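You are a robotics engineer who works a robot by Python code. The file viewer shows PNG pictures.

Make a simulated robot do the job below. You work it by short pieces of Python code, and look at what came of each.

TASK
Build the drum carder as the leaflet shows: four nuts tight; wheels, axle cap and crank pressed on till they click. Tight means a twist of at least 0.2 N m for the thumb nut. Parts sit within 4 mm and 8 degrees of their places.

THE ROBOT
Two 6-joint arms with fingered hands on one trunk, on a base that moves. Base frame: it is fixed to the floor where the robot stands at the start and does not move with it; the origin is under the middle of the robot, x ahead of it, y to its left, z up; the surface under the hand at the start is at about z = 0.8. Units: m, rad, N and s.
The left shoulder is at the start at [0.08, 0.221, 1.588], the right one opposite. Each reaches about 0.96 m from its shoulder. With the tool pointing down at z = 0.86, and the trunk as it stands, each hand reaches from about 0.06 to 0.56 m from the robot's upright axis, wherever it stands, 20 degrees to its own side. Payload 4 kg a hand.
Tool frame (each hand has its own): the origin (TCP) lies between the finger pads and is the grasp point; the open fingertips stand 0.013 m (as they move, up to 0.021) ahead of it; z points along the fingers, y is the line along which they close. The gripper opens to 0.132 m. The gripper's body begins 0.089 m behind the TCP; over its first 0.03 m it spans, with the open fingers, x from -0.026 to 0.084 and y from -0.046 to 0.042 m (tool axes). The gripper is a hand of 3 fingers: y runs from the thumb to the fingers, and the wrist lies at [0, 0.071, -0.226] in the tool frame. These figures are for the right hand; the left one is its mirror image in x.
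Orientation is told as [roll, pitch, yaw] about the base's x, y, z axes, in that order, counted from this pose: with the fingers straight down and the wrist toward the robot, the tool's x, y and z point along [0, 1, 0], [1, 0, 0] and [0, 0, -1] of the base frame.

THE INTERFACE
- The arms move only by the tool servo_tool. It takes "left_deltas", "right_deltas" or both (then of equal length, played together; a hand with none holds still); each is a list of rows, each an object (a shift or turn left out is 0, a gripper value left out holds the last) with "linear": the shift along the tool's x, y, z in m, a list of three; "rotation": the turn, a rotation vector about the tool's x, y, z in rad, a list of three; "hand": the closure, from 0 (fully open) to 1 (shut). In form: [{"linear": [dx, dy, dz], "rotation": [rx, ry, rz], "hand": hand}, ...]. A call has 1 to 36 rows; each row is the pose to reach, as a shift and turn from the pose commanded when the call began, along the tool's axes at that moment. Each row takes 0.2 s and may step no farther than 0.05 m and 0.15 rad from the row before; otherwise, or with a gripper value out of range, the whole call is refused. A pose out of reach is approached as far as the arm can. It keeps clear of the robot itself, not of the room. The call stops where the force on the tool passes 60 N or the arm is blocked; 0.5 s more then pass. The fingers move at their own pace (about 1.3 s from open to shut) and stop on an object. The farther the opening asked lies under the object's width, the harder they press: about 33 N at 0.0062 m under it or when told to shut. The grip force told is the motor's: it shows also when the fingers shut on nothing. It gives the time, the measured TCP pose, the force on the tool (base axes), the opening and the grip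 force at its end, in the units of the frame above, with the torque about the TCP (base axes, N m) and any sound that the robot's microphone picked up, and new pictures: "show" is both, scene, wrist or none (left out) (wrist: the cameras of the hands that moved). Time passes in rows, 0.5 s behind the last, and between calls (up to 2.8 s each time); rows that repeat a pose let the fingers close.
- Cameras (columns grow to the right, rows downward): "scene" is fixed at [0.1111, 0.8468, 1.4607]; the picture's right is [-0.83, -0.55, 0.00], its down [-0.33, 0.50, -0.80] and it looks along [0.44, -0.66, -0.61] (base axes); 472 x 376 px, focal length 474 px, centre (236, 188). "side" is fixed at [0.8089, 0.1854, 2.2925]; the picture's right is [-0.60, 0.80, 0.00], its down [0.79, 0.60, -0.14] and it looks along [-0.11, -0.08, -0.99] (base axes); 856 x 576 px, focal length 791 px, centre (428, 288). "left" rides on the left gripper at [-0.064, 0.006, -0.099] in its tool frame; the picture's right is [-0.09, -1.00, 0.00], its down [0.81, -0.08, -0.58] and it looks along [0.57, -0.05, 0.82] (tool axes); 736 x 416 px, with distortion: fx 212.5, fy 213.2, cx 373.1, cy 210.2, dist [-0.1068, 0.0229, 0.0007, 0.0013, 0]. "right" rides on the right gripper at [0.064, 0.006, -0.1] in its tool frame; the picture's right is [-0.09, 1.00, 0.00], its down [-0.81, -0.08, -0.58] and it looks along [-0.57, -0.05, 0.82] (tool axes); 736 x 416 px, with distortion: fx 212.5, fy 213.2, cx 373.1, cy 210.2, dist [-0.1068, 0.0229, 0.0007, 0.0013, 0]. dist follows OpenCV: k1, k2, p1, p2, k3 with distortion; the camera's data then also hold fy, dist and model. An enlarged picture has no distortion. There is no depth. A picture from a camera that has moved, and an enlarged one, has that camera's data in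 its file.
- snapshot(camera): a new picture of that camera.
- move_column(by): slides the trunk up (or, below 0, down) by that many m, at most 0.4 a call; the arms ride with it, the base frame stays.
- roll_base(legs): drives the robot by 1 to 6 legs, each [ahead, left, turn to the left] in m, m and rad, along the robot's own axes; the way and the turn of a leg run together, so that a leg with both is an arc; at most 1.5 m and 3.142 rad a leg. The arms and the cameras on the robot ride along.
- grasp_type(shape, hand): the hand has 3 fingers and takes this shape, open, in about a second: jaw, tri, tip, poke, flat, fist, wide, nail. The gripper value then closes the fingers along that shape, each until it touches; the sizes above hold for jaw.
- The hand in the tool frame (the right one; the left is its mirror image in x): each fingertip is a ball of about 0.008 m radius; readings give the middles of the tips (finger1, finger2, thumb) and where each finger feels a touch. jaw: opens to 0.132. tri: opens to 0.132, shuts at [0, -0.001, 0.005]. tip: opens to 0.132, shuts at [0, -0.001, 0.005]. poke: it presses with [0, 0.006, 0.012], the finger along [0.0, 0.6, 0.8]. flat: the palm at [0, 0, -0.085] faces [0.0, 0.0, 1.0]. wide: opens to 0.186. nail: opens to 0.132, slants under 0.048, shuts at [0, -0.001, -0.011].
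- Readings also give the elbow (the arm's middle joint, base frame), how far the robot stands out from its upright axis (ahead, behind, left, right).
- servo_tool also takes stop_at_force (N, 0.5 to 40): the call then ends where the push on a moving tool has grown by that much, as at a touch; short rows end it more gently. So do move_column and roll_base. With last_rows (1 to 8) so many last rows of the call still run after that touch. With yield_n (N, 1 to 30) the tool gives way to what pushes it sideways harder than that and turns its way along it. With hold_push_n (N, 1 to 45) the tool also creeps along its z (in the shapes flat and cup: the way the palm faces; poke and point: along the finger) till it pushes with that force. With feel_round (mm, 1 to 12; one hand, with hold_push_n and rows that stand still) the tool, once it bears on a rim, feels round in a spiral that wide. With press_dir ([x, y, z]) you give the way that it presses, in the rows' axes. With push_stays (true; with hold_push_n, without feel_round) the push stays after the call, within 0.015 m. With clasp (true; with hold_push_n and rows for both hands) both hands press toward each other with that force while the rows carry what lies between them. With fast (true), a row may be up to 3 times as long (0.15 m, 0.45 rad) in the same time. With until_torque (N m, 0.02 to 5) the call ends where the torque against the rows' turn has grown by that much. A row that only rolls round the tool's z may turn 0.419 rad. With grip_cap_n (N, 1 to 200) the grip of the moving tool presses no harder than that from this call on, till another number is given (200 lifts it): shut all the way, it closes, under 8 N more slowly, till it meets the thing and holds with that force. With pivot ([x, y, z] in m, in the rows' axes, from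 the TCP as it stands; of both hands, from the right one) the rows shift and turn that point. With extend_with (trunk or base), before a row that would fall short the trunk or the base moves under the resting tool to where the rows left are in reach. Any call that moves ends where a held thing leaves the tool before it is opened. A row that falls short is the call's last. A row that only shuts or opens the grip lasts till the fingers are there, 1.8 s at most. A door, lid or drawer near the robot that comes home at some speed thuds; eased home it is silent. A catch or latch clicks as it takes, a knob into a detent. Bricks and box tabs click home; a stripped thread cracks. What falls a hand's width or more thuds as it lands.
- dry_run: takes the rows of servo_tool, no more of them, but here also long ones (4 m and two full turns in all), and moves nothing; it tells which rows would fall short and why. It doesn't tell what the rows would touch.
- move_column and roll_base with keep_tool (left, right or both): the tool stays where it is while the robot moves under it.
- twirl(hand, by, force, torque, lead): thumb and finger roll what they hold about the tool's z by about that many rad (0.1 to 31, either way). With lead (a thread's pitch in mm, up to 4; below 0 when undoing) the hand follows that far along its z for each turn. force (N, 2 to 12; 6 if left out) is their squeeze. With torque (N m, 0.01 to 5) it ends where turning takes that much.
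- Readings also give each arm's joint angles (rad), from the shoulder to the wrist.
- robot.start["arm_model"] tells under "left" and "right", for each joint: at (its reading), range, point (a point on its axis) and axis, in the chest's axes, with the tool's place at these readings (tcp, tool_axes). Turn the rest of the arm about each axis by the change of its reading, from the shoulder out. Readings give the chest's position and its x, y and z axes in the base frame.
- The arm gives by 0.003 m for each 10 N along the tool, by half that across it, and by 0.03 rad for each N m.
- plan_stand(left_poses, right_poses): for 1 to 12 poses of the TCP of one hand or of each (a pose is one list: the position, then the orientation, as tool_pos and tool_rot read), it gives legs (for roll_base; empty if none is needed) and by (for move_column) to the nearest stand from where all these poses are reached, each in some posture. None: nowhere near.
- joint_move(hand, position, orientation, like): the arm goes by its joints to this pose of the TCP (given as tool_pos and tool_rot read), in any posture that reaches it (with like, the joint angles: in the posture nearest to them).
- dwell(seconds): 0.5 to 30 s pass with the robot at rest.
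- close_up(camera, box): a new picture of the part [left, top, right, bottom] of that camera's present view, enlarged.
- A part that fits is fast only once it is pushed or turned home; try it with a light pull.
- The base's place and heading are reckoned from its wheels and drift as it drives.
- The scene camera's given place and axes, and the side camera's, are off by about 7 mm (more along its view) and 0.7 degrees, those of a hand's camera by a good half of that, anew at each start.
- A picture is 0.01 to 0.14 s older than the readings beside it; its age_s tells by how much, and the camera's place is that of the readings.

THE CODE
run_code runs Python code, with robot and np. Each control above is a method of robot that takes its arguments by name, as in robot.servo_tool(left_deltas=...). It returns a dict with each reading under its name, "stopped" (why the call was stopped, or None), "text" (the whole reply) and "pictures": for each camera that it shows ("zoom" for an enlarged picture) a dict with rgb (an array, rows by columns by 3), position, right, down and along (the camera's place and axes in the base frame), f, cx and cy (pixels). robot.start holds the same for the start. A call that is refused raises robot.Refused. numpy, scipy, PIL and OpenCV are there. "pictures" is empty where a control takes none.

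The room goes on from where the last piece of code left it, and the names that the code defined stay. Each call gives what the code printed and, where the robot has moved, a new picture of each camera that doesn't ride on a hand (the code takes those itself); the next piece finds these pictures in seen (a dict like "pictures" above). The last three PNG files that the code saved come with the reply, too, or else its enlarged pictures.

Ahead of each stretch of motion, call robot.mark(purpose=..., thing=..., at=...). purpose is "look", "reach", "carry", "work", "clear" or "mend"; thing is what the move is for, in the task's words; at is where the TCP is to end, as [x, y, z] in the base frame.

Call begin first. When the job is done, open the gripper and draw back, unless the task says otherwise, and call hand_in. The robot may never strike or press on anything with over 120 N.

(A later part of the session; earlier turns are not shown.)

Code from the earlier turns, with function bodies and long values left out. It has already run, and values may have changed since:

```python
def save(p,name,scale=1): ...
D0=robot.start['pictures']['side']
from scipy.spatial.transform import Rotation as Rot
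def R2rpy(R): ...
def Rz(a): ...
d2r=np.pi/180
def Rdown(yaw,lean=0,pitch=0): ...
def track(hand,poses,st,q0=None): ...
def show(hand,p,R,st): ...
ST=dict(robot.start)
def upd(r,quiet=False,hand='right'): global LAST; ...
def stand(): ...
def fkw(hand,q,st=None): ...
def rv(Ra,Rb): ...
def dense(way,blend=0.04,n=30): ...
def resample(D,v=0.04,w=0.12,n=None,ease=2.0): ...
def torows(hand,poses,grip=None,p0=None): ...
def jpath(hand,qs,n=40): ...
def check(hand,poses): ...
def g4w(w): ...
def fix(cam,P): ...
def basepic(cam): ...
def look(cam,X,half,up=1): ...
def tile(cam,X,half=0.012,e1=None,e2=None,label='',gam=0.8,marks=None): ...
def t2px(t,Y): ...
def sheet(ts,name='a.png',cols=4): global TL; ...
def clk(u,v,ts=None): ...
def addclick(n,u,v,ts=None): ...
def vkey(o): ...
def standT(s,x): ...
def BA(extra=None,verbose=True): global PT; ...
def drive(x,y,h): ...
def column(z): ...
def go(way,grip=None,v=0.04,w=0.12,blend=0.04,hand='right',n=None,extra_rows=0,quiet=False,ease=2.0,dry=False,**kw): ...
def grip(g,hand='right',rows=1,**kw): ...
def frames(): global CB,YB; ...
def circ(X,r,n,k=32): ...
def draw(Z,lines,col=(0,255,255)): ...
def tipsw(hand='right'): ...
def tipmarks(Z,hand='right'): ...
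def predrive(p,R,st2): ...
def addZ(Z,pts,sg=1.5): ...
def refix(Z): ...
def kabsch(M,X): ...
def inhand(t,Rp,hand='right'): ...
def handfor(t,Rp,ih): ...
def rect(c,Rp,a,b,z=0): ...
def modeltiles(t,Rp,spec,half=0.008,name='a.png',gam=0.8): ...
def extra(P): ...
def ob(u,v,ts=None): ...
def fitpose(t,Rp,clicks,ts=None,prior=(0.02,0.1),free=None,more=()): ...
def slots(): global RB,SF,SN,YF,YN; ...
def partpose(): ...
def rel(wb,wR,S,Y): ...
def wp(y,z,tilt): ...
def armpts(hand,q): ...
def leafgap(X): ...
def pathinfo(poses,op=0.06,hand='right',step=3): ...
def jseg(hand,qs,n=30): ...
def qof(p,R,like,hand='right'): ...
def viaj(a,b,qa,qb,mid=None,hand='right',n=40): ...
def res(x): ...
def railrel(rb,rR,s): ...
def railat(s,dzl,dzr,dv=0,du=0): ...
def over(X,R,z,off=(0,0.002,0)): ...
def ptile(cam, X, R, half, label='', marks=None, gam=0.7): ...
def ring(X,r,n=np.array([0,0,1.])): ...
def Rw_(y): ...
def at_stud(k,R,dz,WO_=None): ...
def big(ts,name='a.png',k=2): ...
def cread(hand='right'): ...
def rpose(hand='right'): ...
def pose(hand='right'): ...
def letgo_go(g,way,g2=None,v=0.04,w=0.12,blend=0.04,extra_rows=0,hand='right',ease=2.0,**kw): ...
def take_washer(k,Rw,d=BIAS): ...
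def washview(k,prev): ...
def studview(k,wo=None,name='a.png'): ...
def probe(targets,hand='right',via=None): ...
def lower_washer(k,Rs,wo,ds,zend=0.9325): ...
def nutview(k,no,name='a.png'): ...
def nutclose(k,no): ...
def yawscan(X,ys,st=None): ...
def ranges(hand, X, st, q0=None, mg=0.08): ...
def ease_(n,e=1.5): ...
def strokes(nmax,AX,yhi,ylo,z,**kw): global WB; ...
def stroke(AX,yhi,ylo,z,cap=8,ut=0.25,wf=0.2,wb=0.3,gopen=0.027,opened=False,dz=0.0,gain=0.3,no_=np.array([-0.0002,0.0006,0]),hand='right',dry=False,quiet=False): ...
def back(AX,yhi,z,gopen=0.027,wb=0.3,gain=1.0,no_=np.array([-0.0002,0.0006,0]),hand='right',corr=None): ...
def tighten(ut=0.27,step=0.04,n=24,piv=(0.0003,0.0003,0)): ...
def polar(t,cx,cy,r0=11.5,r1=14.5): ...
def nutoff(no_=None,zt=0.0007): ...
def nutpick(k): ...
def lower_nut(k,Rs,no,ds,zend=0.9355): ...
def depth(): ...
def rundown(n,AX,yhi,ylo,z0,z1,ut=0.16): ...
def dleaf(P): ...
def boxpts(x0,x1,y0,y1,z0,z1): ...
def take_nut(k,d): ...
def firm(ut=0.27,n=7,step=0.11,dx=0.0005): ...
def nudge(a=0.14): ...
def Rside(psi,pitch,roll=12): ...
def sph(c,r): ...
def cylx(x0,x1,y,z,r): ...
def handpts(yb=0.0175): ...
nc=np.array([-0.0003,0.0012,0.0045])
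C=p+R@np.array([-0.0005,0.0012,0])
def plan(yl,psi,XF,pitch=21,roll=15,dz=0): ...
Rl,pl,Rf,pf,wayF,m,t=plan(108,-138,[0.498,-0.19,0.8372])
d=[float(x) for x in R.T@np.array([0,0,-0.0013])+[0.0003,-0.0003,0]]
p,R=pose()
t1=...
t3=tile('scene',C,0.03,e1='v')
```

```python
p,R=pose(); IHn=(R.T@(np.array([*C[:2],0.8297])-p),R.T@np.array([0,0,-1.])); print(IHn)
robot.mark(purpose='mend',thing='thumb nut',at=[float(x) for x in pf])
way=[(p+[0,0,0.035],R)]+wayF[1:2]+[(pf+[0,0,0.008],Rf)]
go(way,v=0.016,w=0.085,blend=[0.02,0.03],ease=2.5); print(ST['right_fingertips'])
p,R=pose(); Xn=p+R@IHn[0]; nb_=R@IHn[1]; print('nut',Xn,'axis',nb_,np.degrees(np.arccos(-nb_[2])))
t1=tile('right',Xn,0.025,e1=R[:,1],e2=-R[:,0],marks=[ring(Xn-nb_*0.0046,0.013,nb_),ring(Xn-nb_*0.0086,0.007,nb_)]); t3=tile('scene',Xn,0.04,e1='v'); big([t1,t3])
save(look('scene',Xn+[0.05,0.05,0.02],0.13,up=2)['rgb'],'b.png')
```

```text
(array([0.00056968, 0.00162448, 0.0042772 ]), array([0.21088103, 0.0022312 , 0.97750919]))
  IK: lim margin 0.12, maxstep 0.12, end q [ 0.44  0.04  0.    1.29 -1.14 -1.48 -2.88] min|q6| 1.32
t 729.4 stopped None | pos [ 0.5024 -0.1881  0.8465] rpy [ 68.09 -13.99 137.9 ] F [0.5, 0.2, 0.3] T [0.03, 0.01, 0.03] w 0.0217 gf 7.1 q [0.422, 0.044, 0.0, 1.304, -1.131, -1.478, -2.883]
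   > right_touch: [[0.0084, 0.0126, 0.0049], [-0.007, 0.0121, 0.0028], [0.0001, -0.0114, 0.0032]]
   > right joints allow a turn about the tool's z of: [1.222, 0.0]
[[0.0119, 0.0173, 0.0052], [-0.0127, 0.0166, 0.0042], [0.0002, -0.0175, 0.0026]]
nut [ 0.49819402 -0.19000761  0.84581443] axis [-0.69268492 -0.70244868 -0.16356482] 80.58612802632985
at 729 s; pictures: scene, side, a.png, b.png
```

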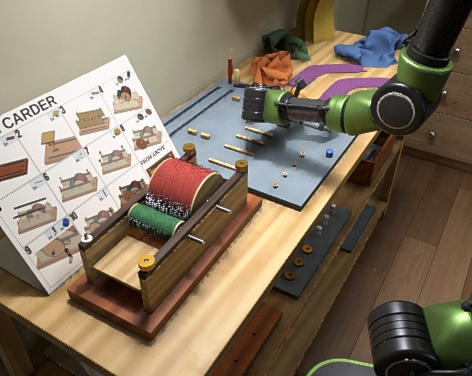

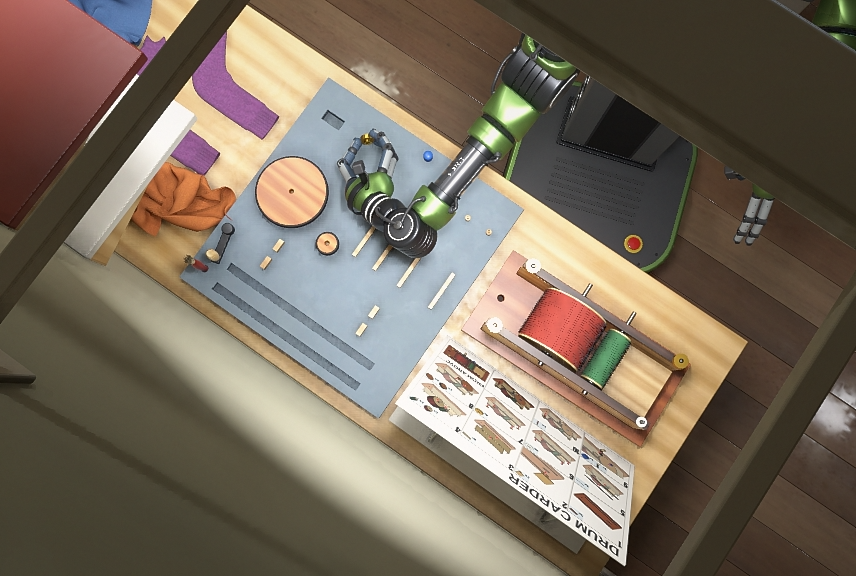

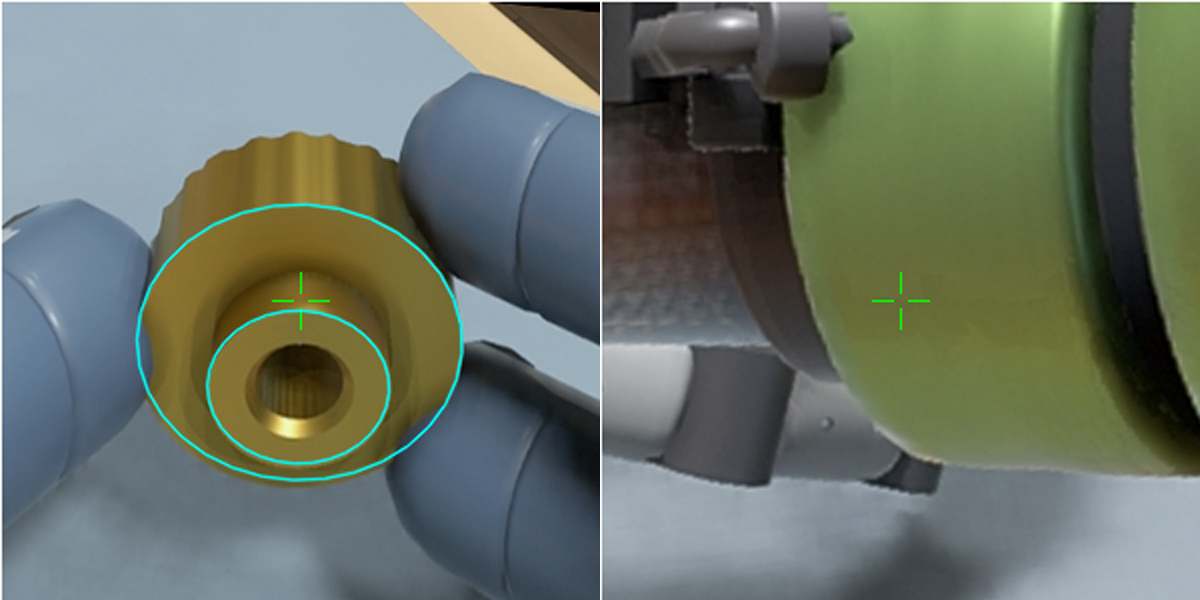

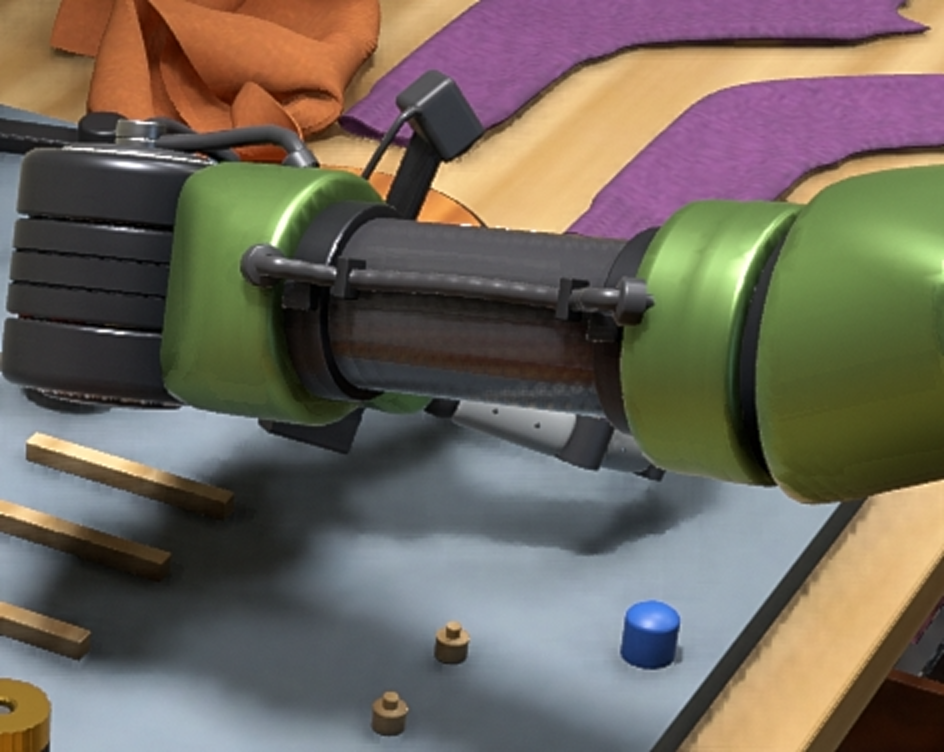

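```python
p,R=pose()
go([(p-[0,0,0.014],R)],n=7,ease=0.5,stop_at_force=1.5)
p,R=pose(); Xn=p+R@IHn[0]; print('nut',Xn)
if Xn[2]<0.8365:
    upd(robot.servo_tool(right_deltas=[{'hand':g4w(0.027)}]*4)); print(ST['right_fingertips'])
p,R=pose()
save(look('right',Xn,0.03)['rgb'],'a.png')
t1=tile('side',Xn,0.04); big([t1],'b.png')
```

```text
IK: lim margin 0.13, maxstep 0.01, end q [ 0.43  0.06  0.    1.24 -1.14 -1.45 -2.84] min|q6| 1.45
t 731.7 stopped stopped in row 7 (right hand): the force on the tool changed by as much as was asked; the commanded pose now lies on the row's line, as far along as the tool got | pos [ 0.5036 -0.1874  0.8344] rpy [ 68.04 -13.97 137.77] F [-0.4, 0.1, -0.4] T [0.03, 0.01, 0.01] w 0.0219 gf 6.7 q [0.421, 0.059, 0.0, 1.25, -1.134, -1.463, -2.847]
   > right_touch: [[0.0081, 0.0134, 0.005], [-0.0063, 0.0115, 0.0027], [0.0004, -0.0109, 0.0029]]
   > right joints allow a turn about the tool's z of: [1.222, 0.0]
   > stopped in row 7 (right hand): the force on the tool changed by as much as was asked; the commanded pose now lies on the row's line, as far along as the tool got
nut [ 0.49946136 -0.18928232  0.83374315]
t 733.0 stopped None | pos [ 0.5028 -0.1888  0.8344] rpy [ 68.07 -13.96 137.9 ] F [0.1, 0.1, -0.8] T [0.01, -0.01, -0.01] w 0.0282 gf 0.1 q [0.424, 0.059, 0.0, 1.246, -1.134, -1.461, -2.845]
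   > right_touch: [-, -, [-0.0043, -0.0227, 0.0143]]
   > right joints allow a turn about the tool's z of: [1.222, 0.0]
[[0.0124, 0.0217, 0.0047], [-0.012, 0.0213, 0.0051], [-0.0006, -0.0221, 0.0033]]
at 733 s; pictures: scene, side, a.png, b.png
```

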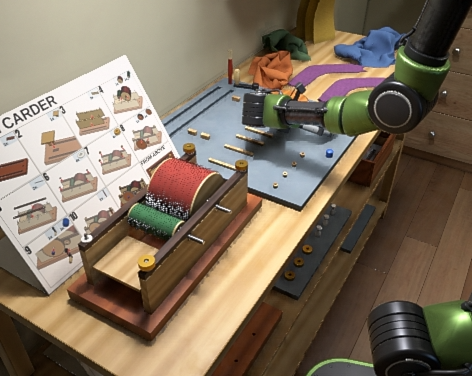

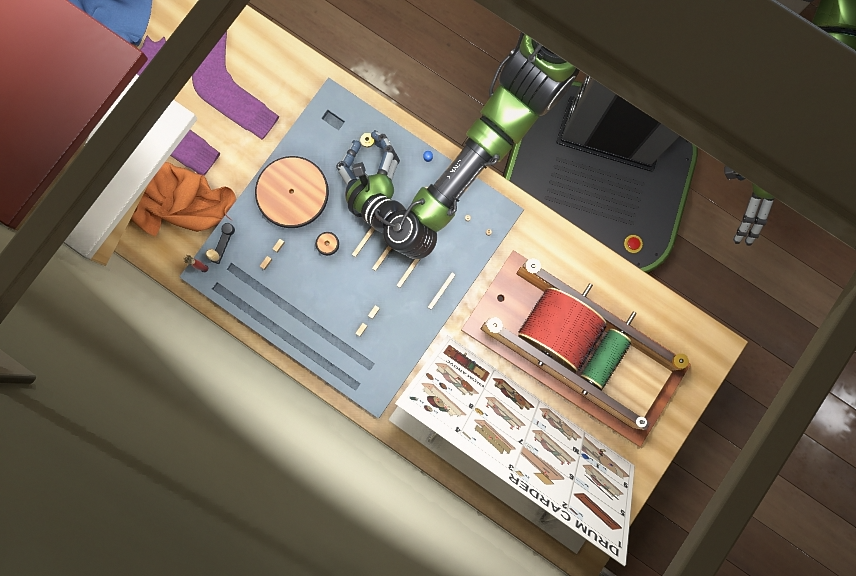

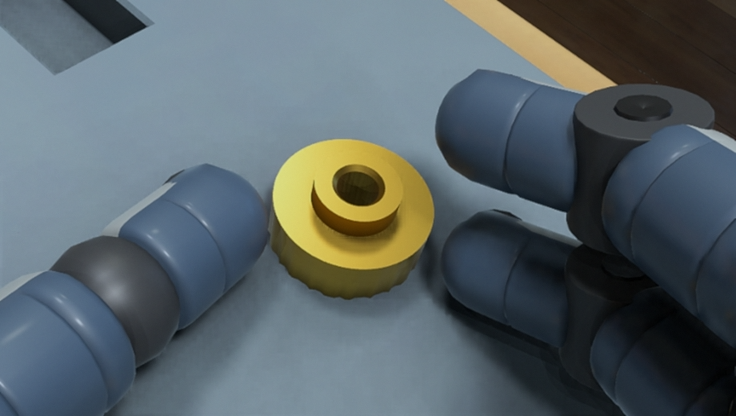

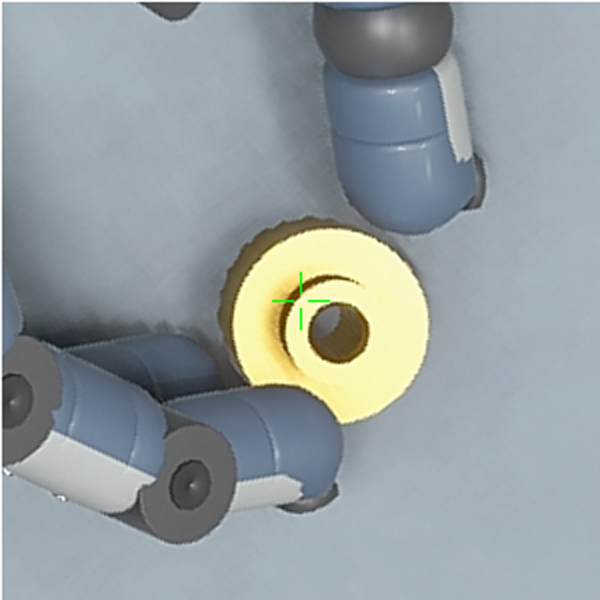

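```python
p,R=pose()
print('balls',[np.round(t,4) for t in tipsw()],'nail touch',p+R@np.array([-0.0043,-0.0227,0.0143]))
Xg=np.array([0.4945,-0.1954,0.8305])
ts=[tile('side',Xg,0.02,marks=[ring(Xg,0.007),ring(Xg-[0,0,0.004],0.013)]),tile('right',Xg,0.02,marks=[ring(Xg,0.007),ring(Xg-[0,0,0.004],0.013),ring(Xg-[0,0,0.0133],0.013)])]; big(ts)
print('box low',(p+handpts()['box']@R.T)[:,2].min())
```

```text
balls [array([ 0.4829, -0.183 ,  0.8491]), array([ 0.485 , -0.173 ,  0.8269]), array([ 0.5165, -0.205 ,  0.8274])] nail touch [ 0.50968013 -0.21073446  0.81989067]
box low 0.8261395082075241
at 733 s; pictures: a.png
```

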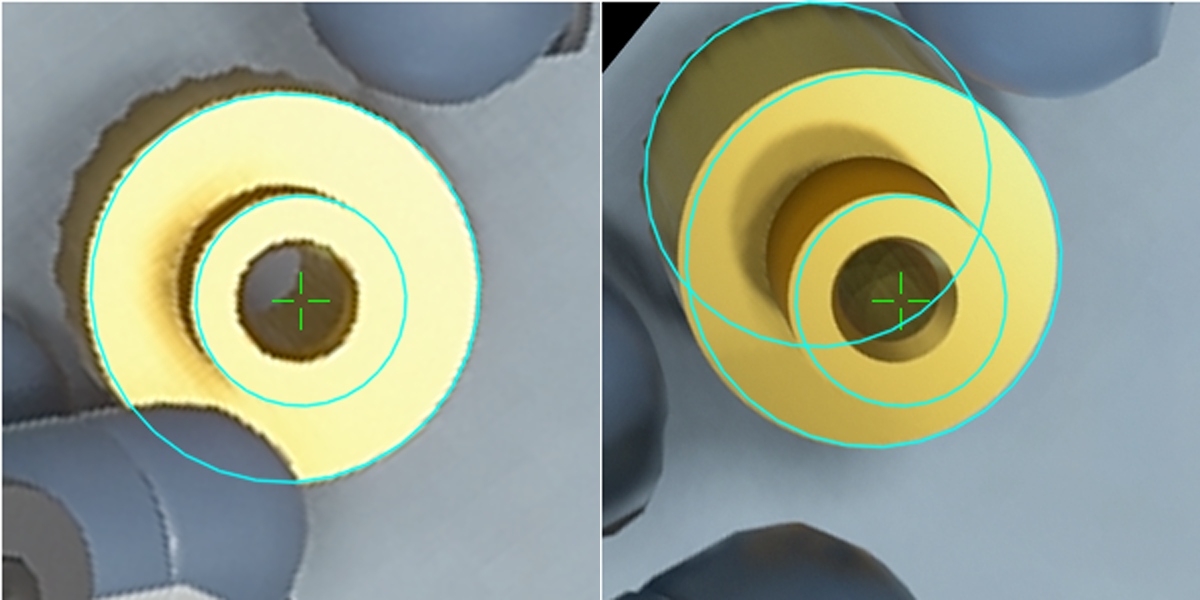

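```python
PM=np.array([-0.006,-0.0002,0.0042])
Rg=Rside(-138,21,17.5); XU=np.array([0.4946,-0.1952,0.8278])
pg=XU-Rg@PM
robot.mark(purpose='mend',thing='thumb nut',at=[float(x) for x in pg])
go([(pg,Rg)],grip=g4w(0.0305),v=0.004,w=0.03,ease=1)
p,R=pose(); print('balls',[np.round(t-XU,4) for t in tipsw()])
ts=[tile('side',Xg,0.03,marks=[ring(Xg,0.007),ring(Xg-[0,0,0.004],0.013)]+tipmarks(fix('side',D0))),tile('right',Xg,0.03,marks=[ring(Xg,0.007),ring(Xg-[0,0,0.004],0.013)])]; big(ts)
```

```text
t 734.3 stopped None | pos [ 0.4975 -0.1941  0.835 ] rpy [ 68.15 -16.16 138.35] F [0.8, 1.6, 3.4] T [-0.04, -0.04, 0.0] w 0.0312 gf 0.0 q [0.443, 0.045, 0.0, 1.272, -1.114, -1.449, -2.899]
   > right_touch: [-, -, [-0.0047, -0.0261, 0.014]]
   > right joints allow a turn about the tool's z of: [1.222, 0.0]
balls [array([-0.018 ,  0.0082,  0.0232]), array([-0.0168,  0.0178,  0.0006]), array([ 0.0169, -0.0174, -0.001 ])]
at 734 s; pictures: scene, side, a.png
```

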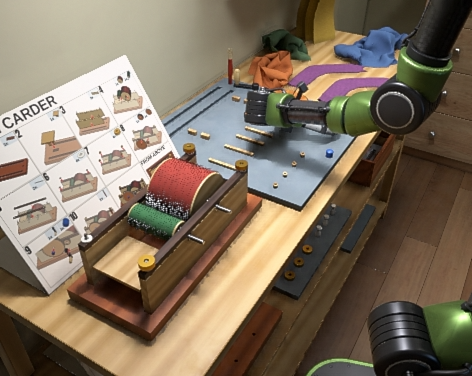

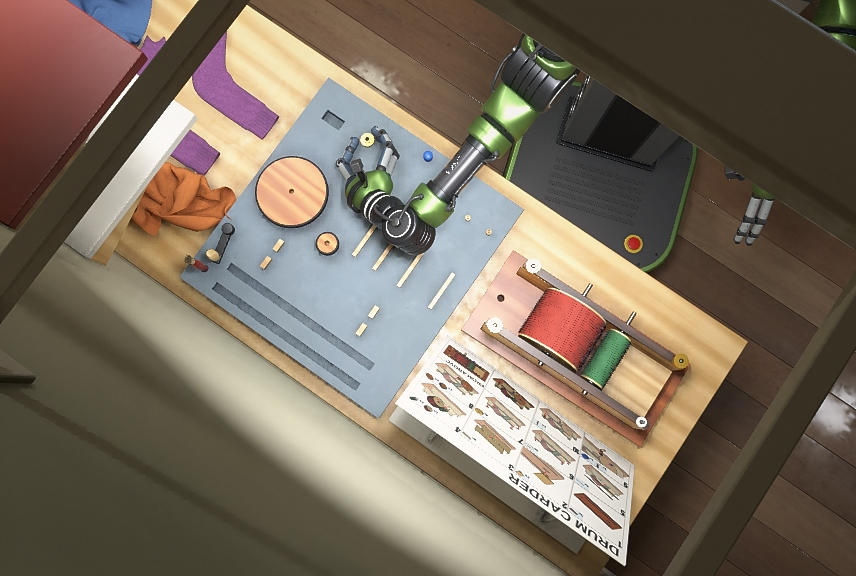

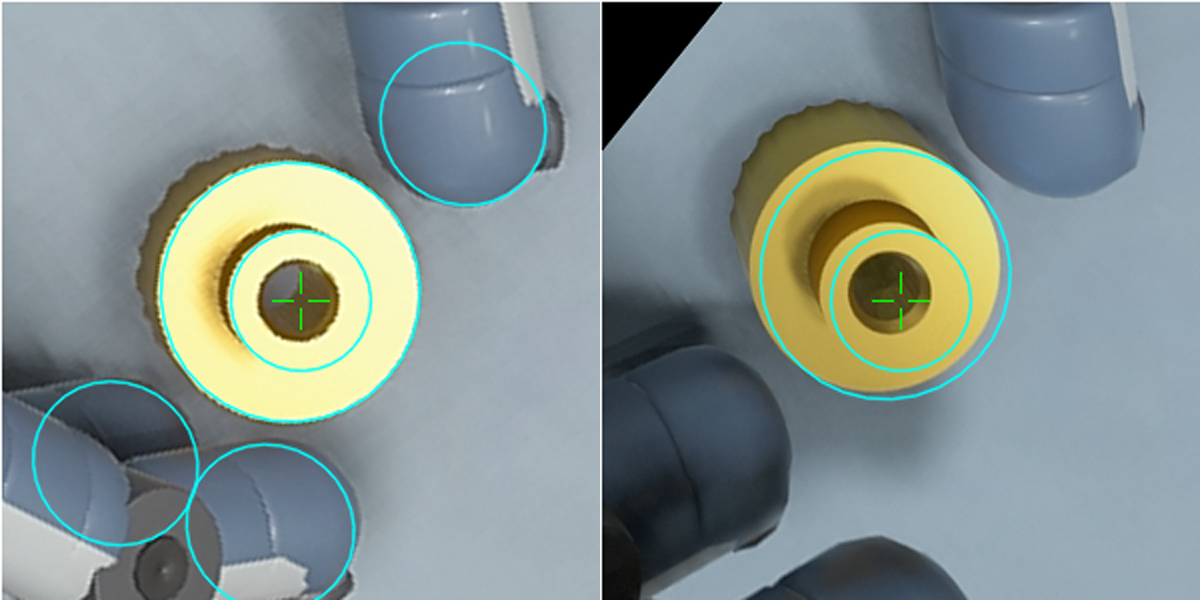

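```python
p,R=pose(); d=[float(x) for x in R.T@np.array([0.0003,0.0003,-0.0012])]
upd(robot.servo_tool(right_deltas=[{'linear':[x/2 for x in d],'hand':g4w(0.026)},{'linear':d,'hand':g4w(0.014)},{'linear':d,'hand':g4w(0.014)},{'linear':d,'hand':g4w(0.014)}],grip_cap_n=9)); print(ST['right_fingertips'])
p,R=pose(); print('balls',[np.round(t-XU,4) for t in tipsw()])
IHn=(R.T@(np.array([*XU[:2],0.8219])-p),R.T@np.array([0,0,-1.]))
tA=tile('right',Xg,0.03,marks=[ring(Xg,0.007),ring(Xg-[0,0,0.004],0.013)])
def nutrings():
    p,R=pose(); Xn=p+R@IHn[0]; n=R@IHn[1]; return Xn,n,[ring(Xn-n*0.0046,0.013,n),ring(Xn-n*0.0086,0.007,n)]
tl=LAST['text'].split('right_touch')[1].split('\n')[0]; print(tl)
big([tA,tile('side',Xg,0.03)])
```

```text
t 736.0 stopped None | pos [ 0.497  -0.1953  0.8333] rpy [ 68.17 -16.37 138.39] F [-0.6, -0.5, 1.4] T [0.03, 0.01, 0.0] w 0.0217 gf 8.3 q [0.445, 0.047, 0.0, 1.265, -1.114, -1.445, -2.897]
   > right_touch: [-, [-0.0103, 0.0139, 0.0041], [-0.0021, -0.0103, 0.0044]]
   > right joints allow a turn about the tool's z of: [1.222, 0.0]
[[0.0124, 0.0134, 0.0042], [-0.0117, 0.0202, 0.0055], [-0.0008, -0.0173, 0.0032]]
balls [array([-0.0107,  0.0002,  0.0188]), array([-0.0153,  0.0146, -0.0012]), array([ 0.0126, -0.0128, -0.0013])]
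: [-, [-0.0103, 0.0139, 0.0041], [-0.0021, -0.0103, 0.0044]]
at 736 s; pictures: scene, side, a.png
```

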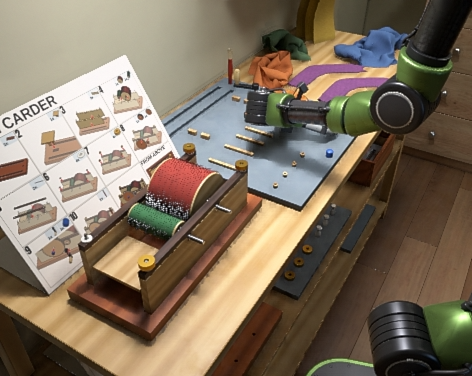

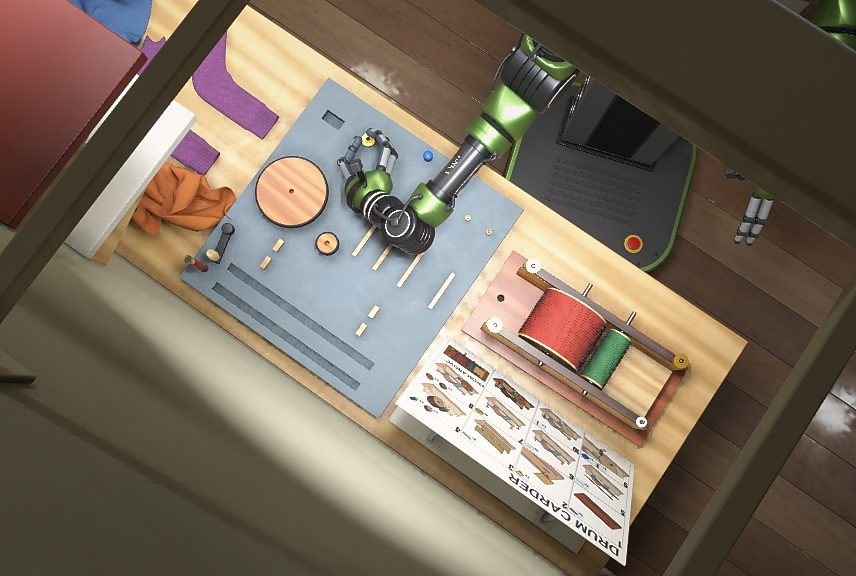

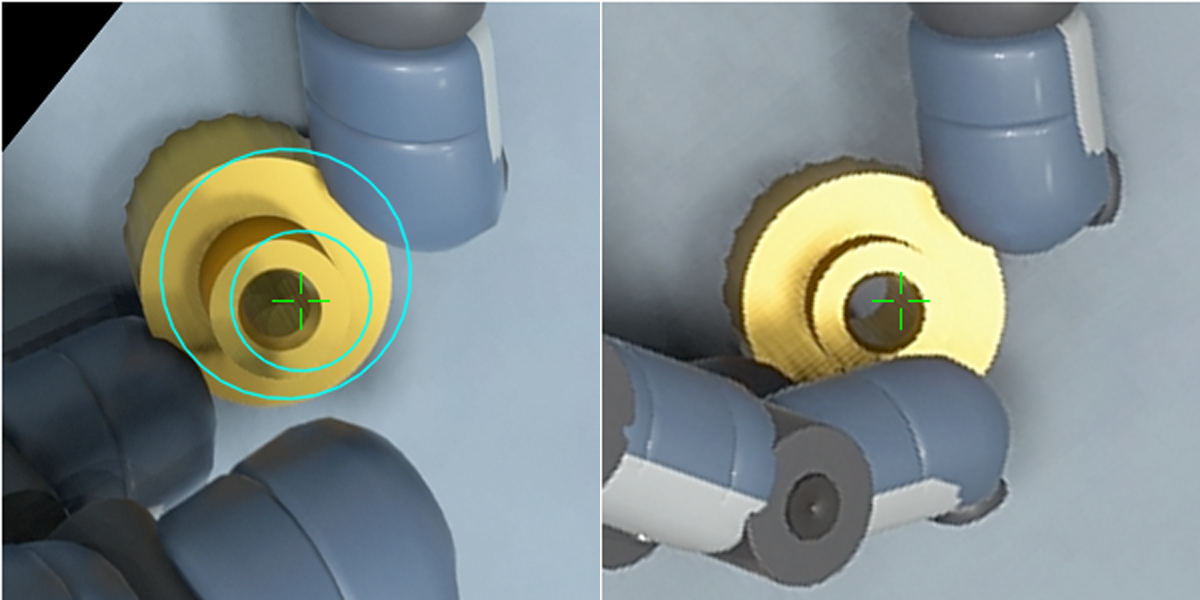

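```python
p,R=pose(); IHn=(R.T@(np.array([0.4935,-0.1938,0.8219])-p),R.T@np.array([0,0,-1.]))
tp=tipsw(); a=tp[2]-tp[1]; a[2]=0; a/=np.linalg.norm(a); PMt=R.T@((tp[1]+tp[2])/2-p); print(a,PMt)
M0=p+R@PMt; M1=np.array([0.525,-0.175,0.8172+0.021])
def swing(s): 
    Rr=Rz(-38*d2r*s)@Rot.from_rotvec(a*76*d2r*s).as_matrix()@R
    M=M0+(M1-M0)*s; M[2]=0.8172+0.023-0.002*s; return M-Rr@PMt,Rr
way=[(p+[0,0,0.013],R)]+[swing(s) for s in(0.25,0.5,0.75,1.0)]
print('end rpy',R2rpy(way[-1][1])/d2r,'nut tilt',np.degrees(np.arccos(-(way[-1][1]@IHn[1])[2])))
robot.mark(purpose='mend',thing='thumb nut',at=[float(x) for x in way[-1][0]])
go(way,v=0.006,w=0.075,blend=0.004,ease=2); print(ST['right_fingertips'])
Xn,n,mk=nutrings(); p,R=pose(); print(Xn,n)
big([tile('right',Xn,0.025,e1=R[:,1],e2=-R[:,0],marks=mk),tile('scene',Xn,0.035,e1='v',marks=mk)])
```

```text
[ 0.71424808 -0.69989262  0.        ] [-0.00625  0.00145  0.00435]
end rpy [ -7.61142781  -1.29112491 114.13258921] nut tilt 75.99999999999999
  IK: lim margin 0.07, maxstep 0.05, end q [ 0.95 -0.26  0.    1.96 -0.28 -1.07 -2.48] min|q6| 1.07
t 741.3 stopped None | pos [ 0.5188 -0.1781  0.8419] rpy [ -7.53  -1.54 114.09] F [-0.3, -0.1, -0.3] T [-0.04, 0.0, 0.03] w 0.0178 gf 3.9 q [0.935, -0.26, 0.0, 1.965, -0.288, -1.08, -2.47]
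   > right_touch: [-, [-0.0112, 0.0133, 0.005], [-0.0022, -0.012, 0.0048]]
   > right joints allow a turn about the tool's z of: [1.396, -0.349]
[[0.0121, 0.0136, 0.0038], [-0.0114, 0.0193, 0.0044], [0.0002, -0.0173, 0.004]]
[ 0.52896941 -0.17313429  0.83778503] [ 0.9611712   0.12817553 -0.2443787 ]
at 741 s; pictures: scene, side, a.png
```

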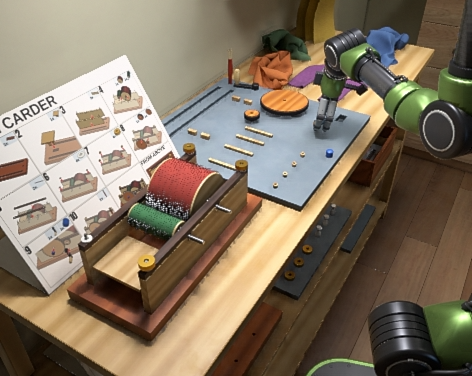

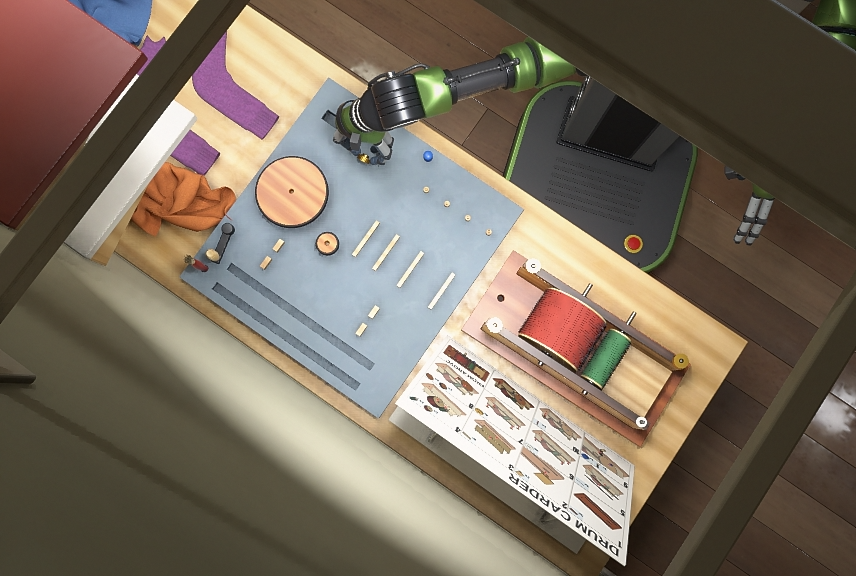

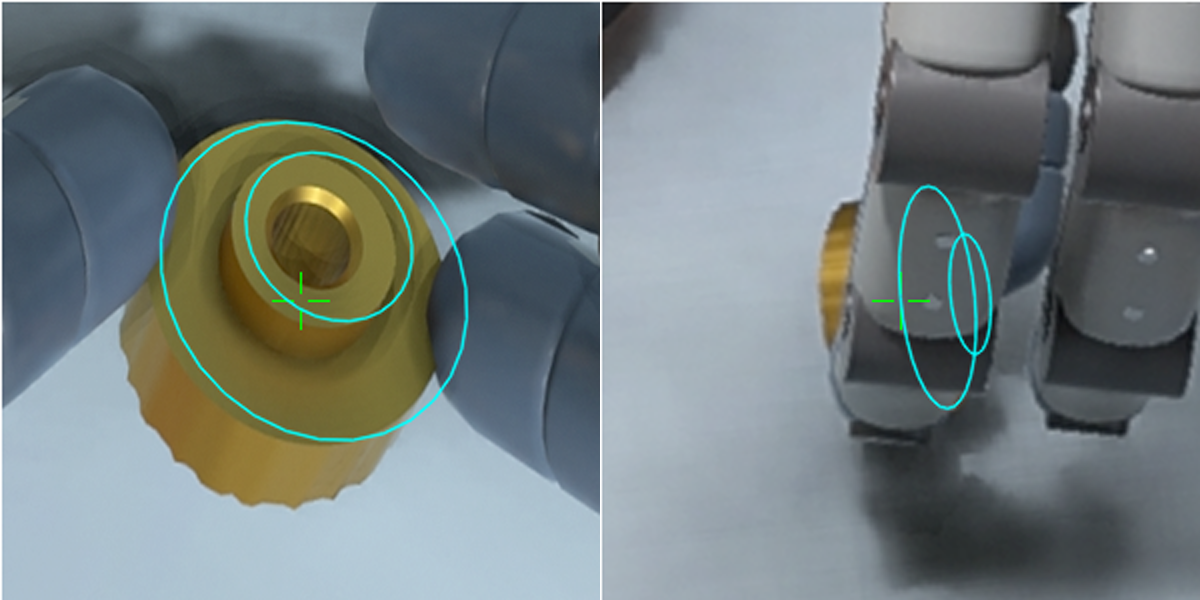

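```python
p,R=pose(); nh=np.array([n[0],n[1],0]); nh/=np.linalg.norm(nh)
go([(p-[0,0,0.0095]-nh*0.001,R)],n=6,ease=0.5,stop_at_force=2.0); print(ST['right_fingertips'])
Xn,n,mk=nutrings(); p,R=pose(); print(Xn,n)
n9=nh; X9=np.array([Xn[0],Xn[1],0.8302]); mk9=[ring(X9-n9*0.0046,0.013,n9),ring(X9-n9*0.0086,0.007,n9),ring(X9+n9*0.0046,0.013,n9)]
big([tile('right',Xn,0.025,e1=R[:,1],e2=-R[:,0],marks=mk9),tile('side',Xn,0.025,marks=mk9)])
```

```text
t 742.9 stopped stopped in row 6 (right hand): the force on the tool changed by as much as was asked; the commanded pose now lies on the row's line, as far along as the tool got | pos [ 0.5177 -0.179   0.8358] rpy [ -7.47  -1.63 114.26] F [-0.9, -0.3, 0.1] T [-0.04, 0.02, 0.0] w 0.0179 gf 5.0 q [0.939, -0.262, 0.0, 1.951, -0.288, -1.066, -2.468]
   > right_touch: [-, [-0.0111, 0.0136, 0.0051], [-0.0033, -0.0112, 0.005]]
   > right joints allow a turn about the tool's z of: [1.396, -0.349]
   > stopped in row 6 (right hand): the force on the tool changed by as much as was asked; the commanded pose now lies on the row's line, as far along as the tool got
[[0.0116, 0.0128, 0.0038], [-0.0114, 0.0203, 0.0061], [0.0005, -0.0172, 0.004]]
[ 0.52783408 -0.17400793  0.83168803] [ 0.96038926  0.13125242 -0.24581552]
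at 743 s; pictures: scene, side, a.png
```

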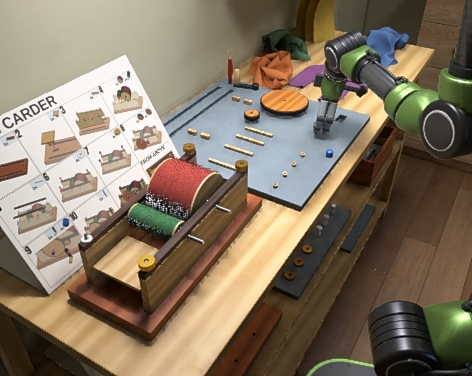

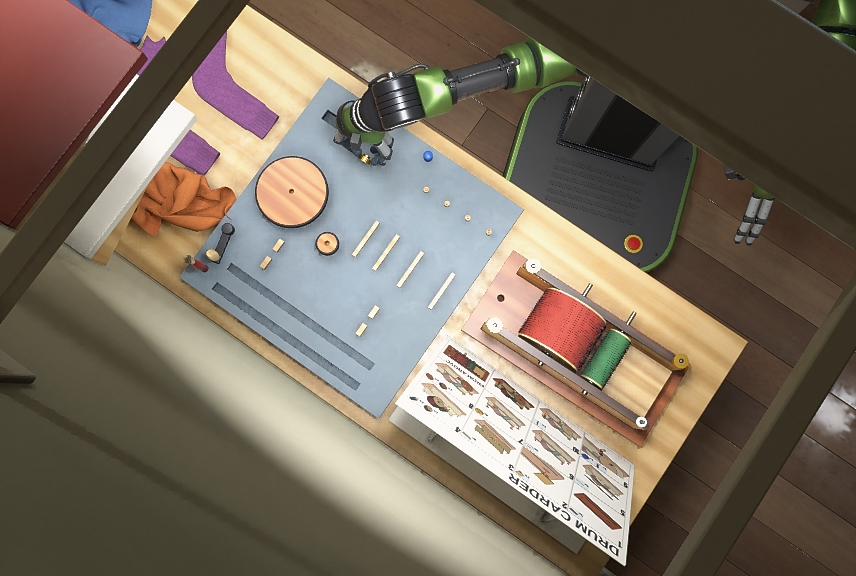

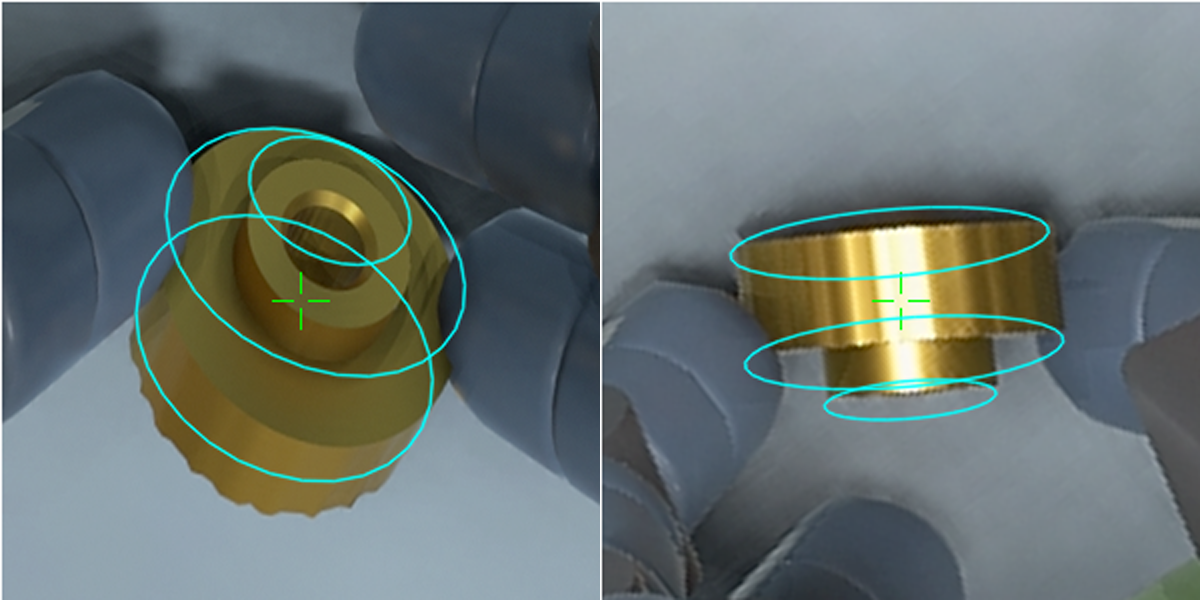

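```python
p,R=pose()
rows=[{'linear':[float(x) for x in R.T@(np.array([0,0,-min(0.0008*(i+1),0.002)])-nh*0.001*i)]} for i in range(5)]
upd(robot.servo_tool(right_deltas=rows)); print(ST['right_fingertips'])
Xn,n,mk=nutrings(); p,R=pose(); print(Xn,n)
X9=np.array([Xn[0],Xn[1],0.8302]); mk9=[ring(X9-n9*0.0046,0.013,n9),ring(X9-n9*0.0086,0.007,n9),ring(X9+n9*0.0046,0.013,n9)]
big([tile('right',Xn,0.025,e1=R[:,1],e2=-R[:,0],marks=mk9),tile('side',Xn,0.025,marks=mk9)])
```

```text
t 744.8 stopped stopped in row 5 (right hand): the held thing left the tool; the commanded pose is now the measured one | pos [ 0.5148 -0.1787  0.834 ] rpy [ -7.49  -1.57 114.17] F [0.6, -0.6, -0.3] T [-0.02, -0.01, 0.0] w 0.0119 gf 6.0 q [0.948, -0.269, 0.0, 1.95, -0.284, -1.056, -2.475]
   > right joints allow a turn about the tool's z of: [1.396, -0.349]
   > stopped in row 5 (right hand): the held thing left the tool; the commanded pose is now the measured one
[[0.0119, 0.0113, 0.0044], [-0.0118, 0.0111, 0.0036], [-0.0004, -0.0103, 0.0019]]
[ 0.52495025 -0.17375327  0.82992193] [ 0.9607774   0.12954887 -0.2452017 ]
at 745 s; pictures: scene, side, a.png
```

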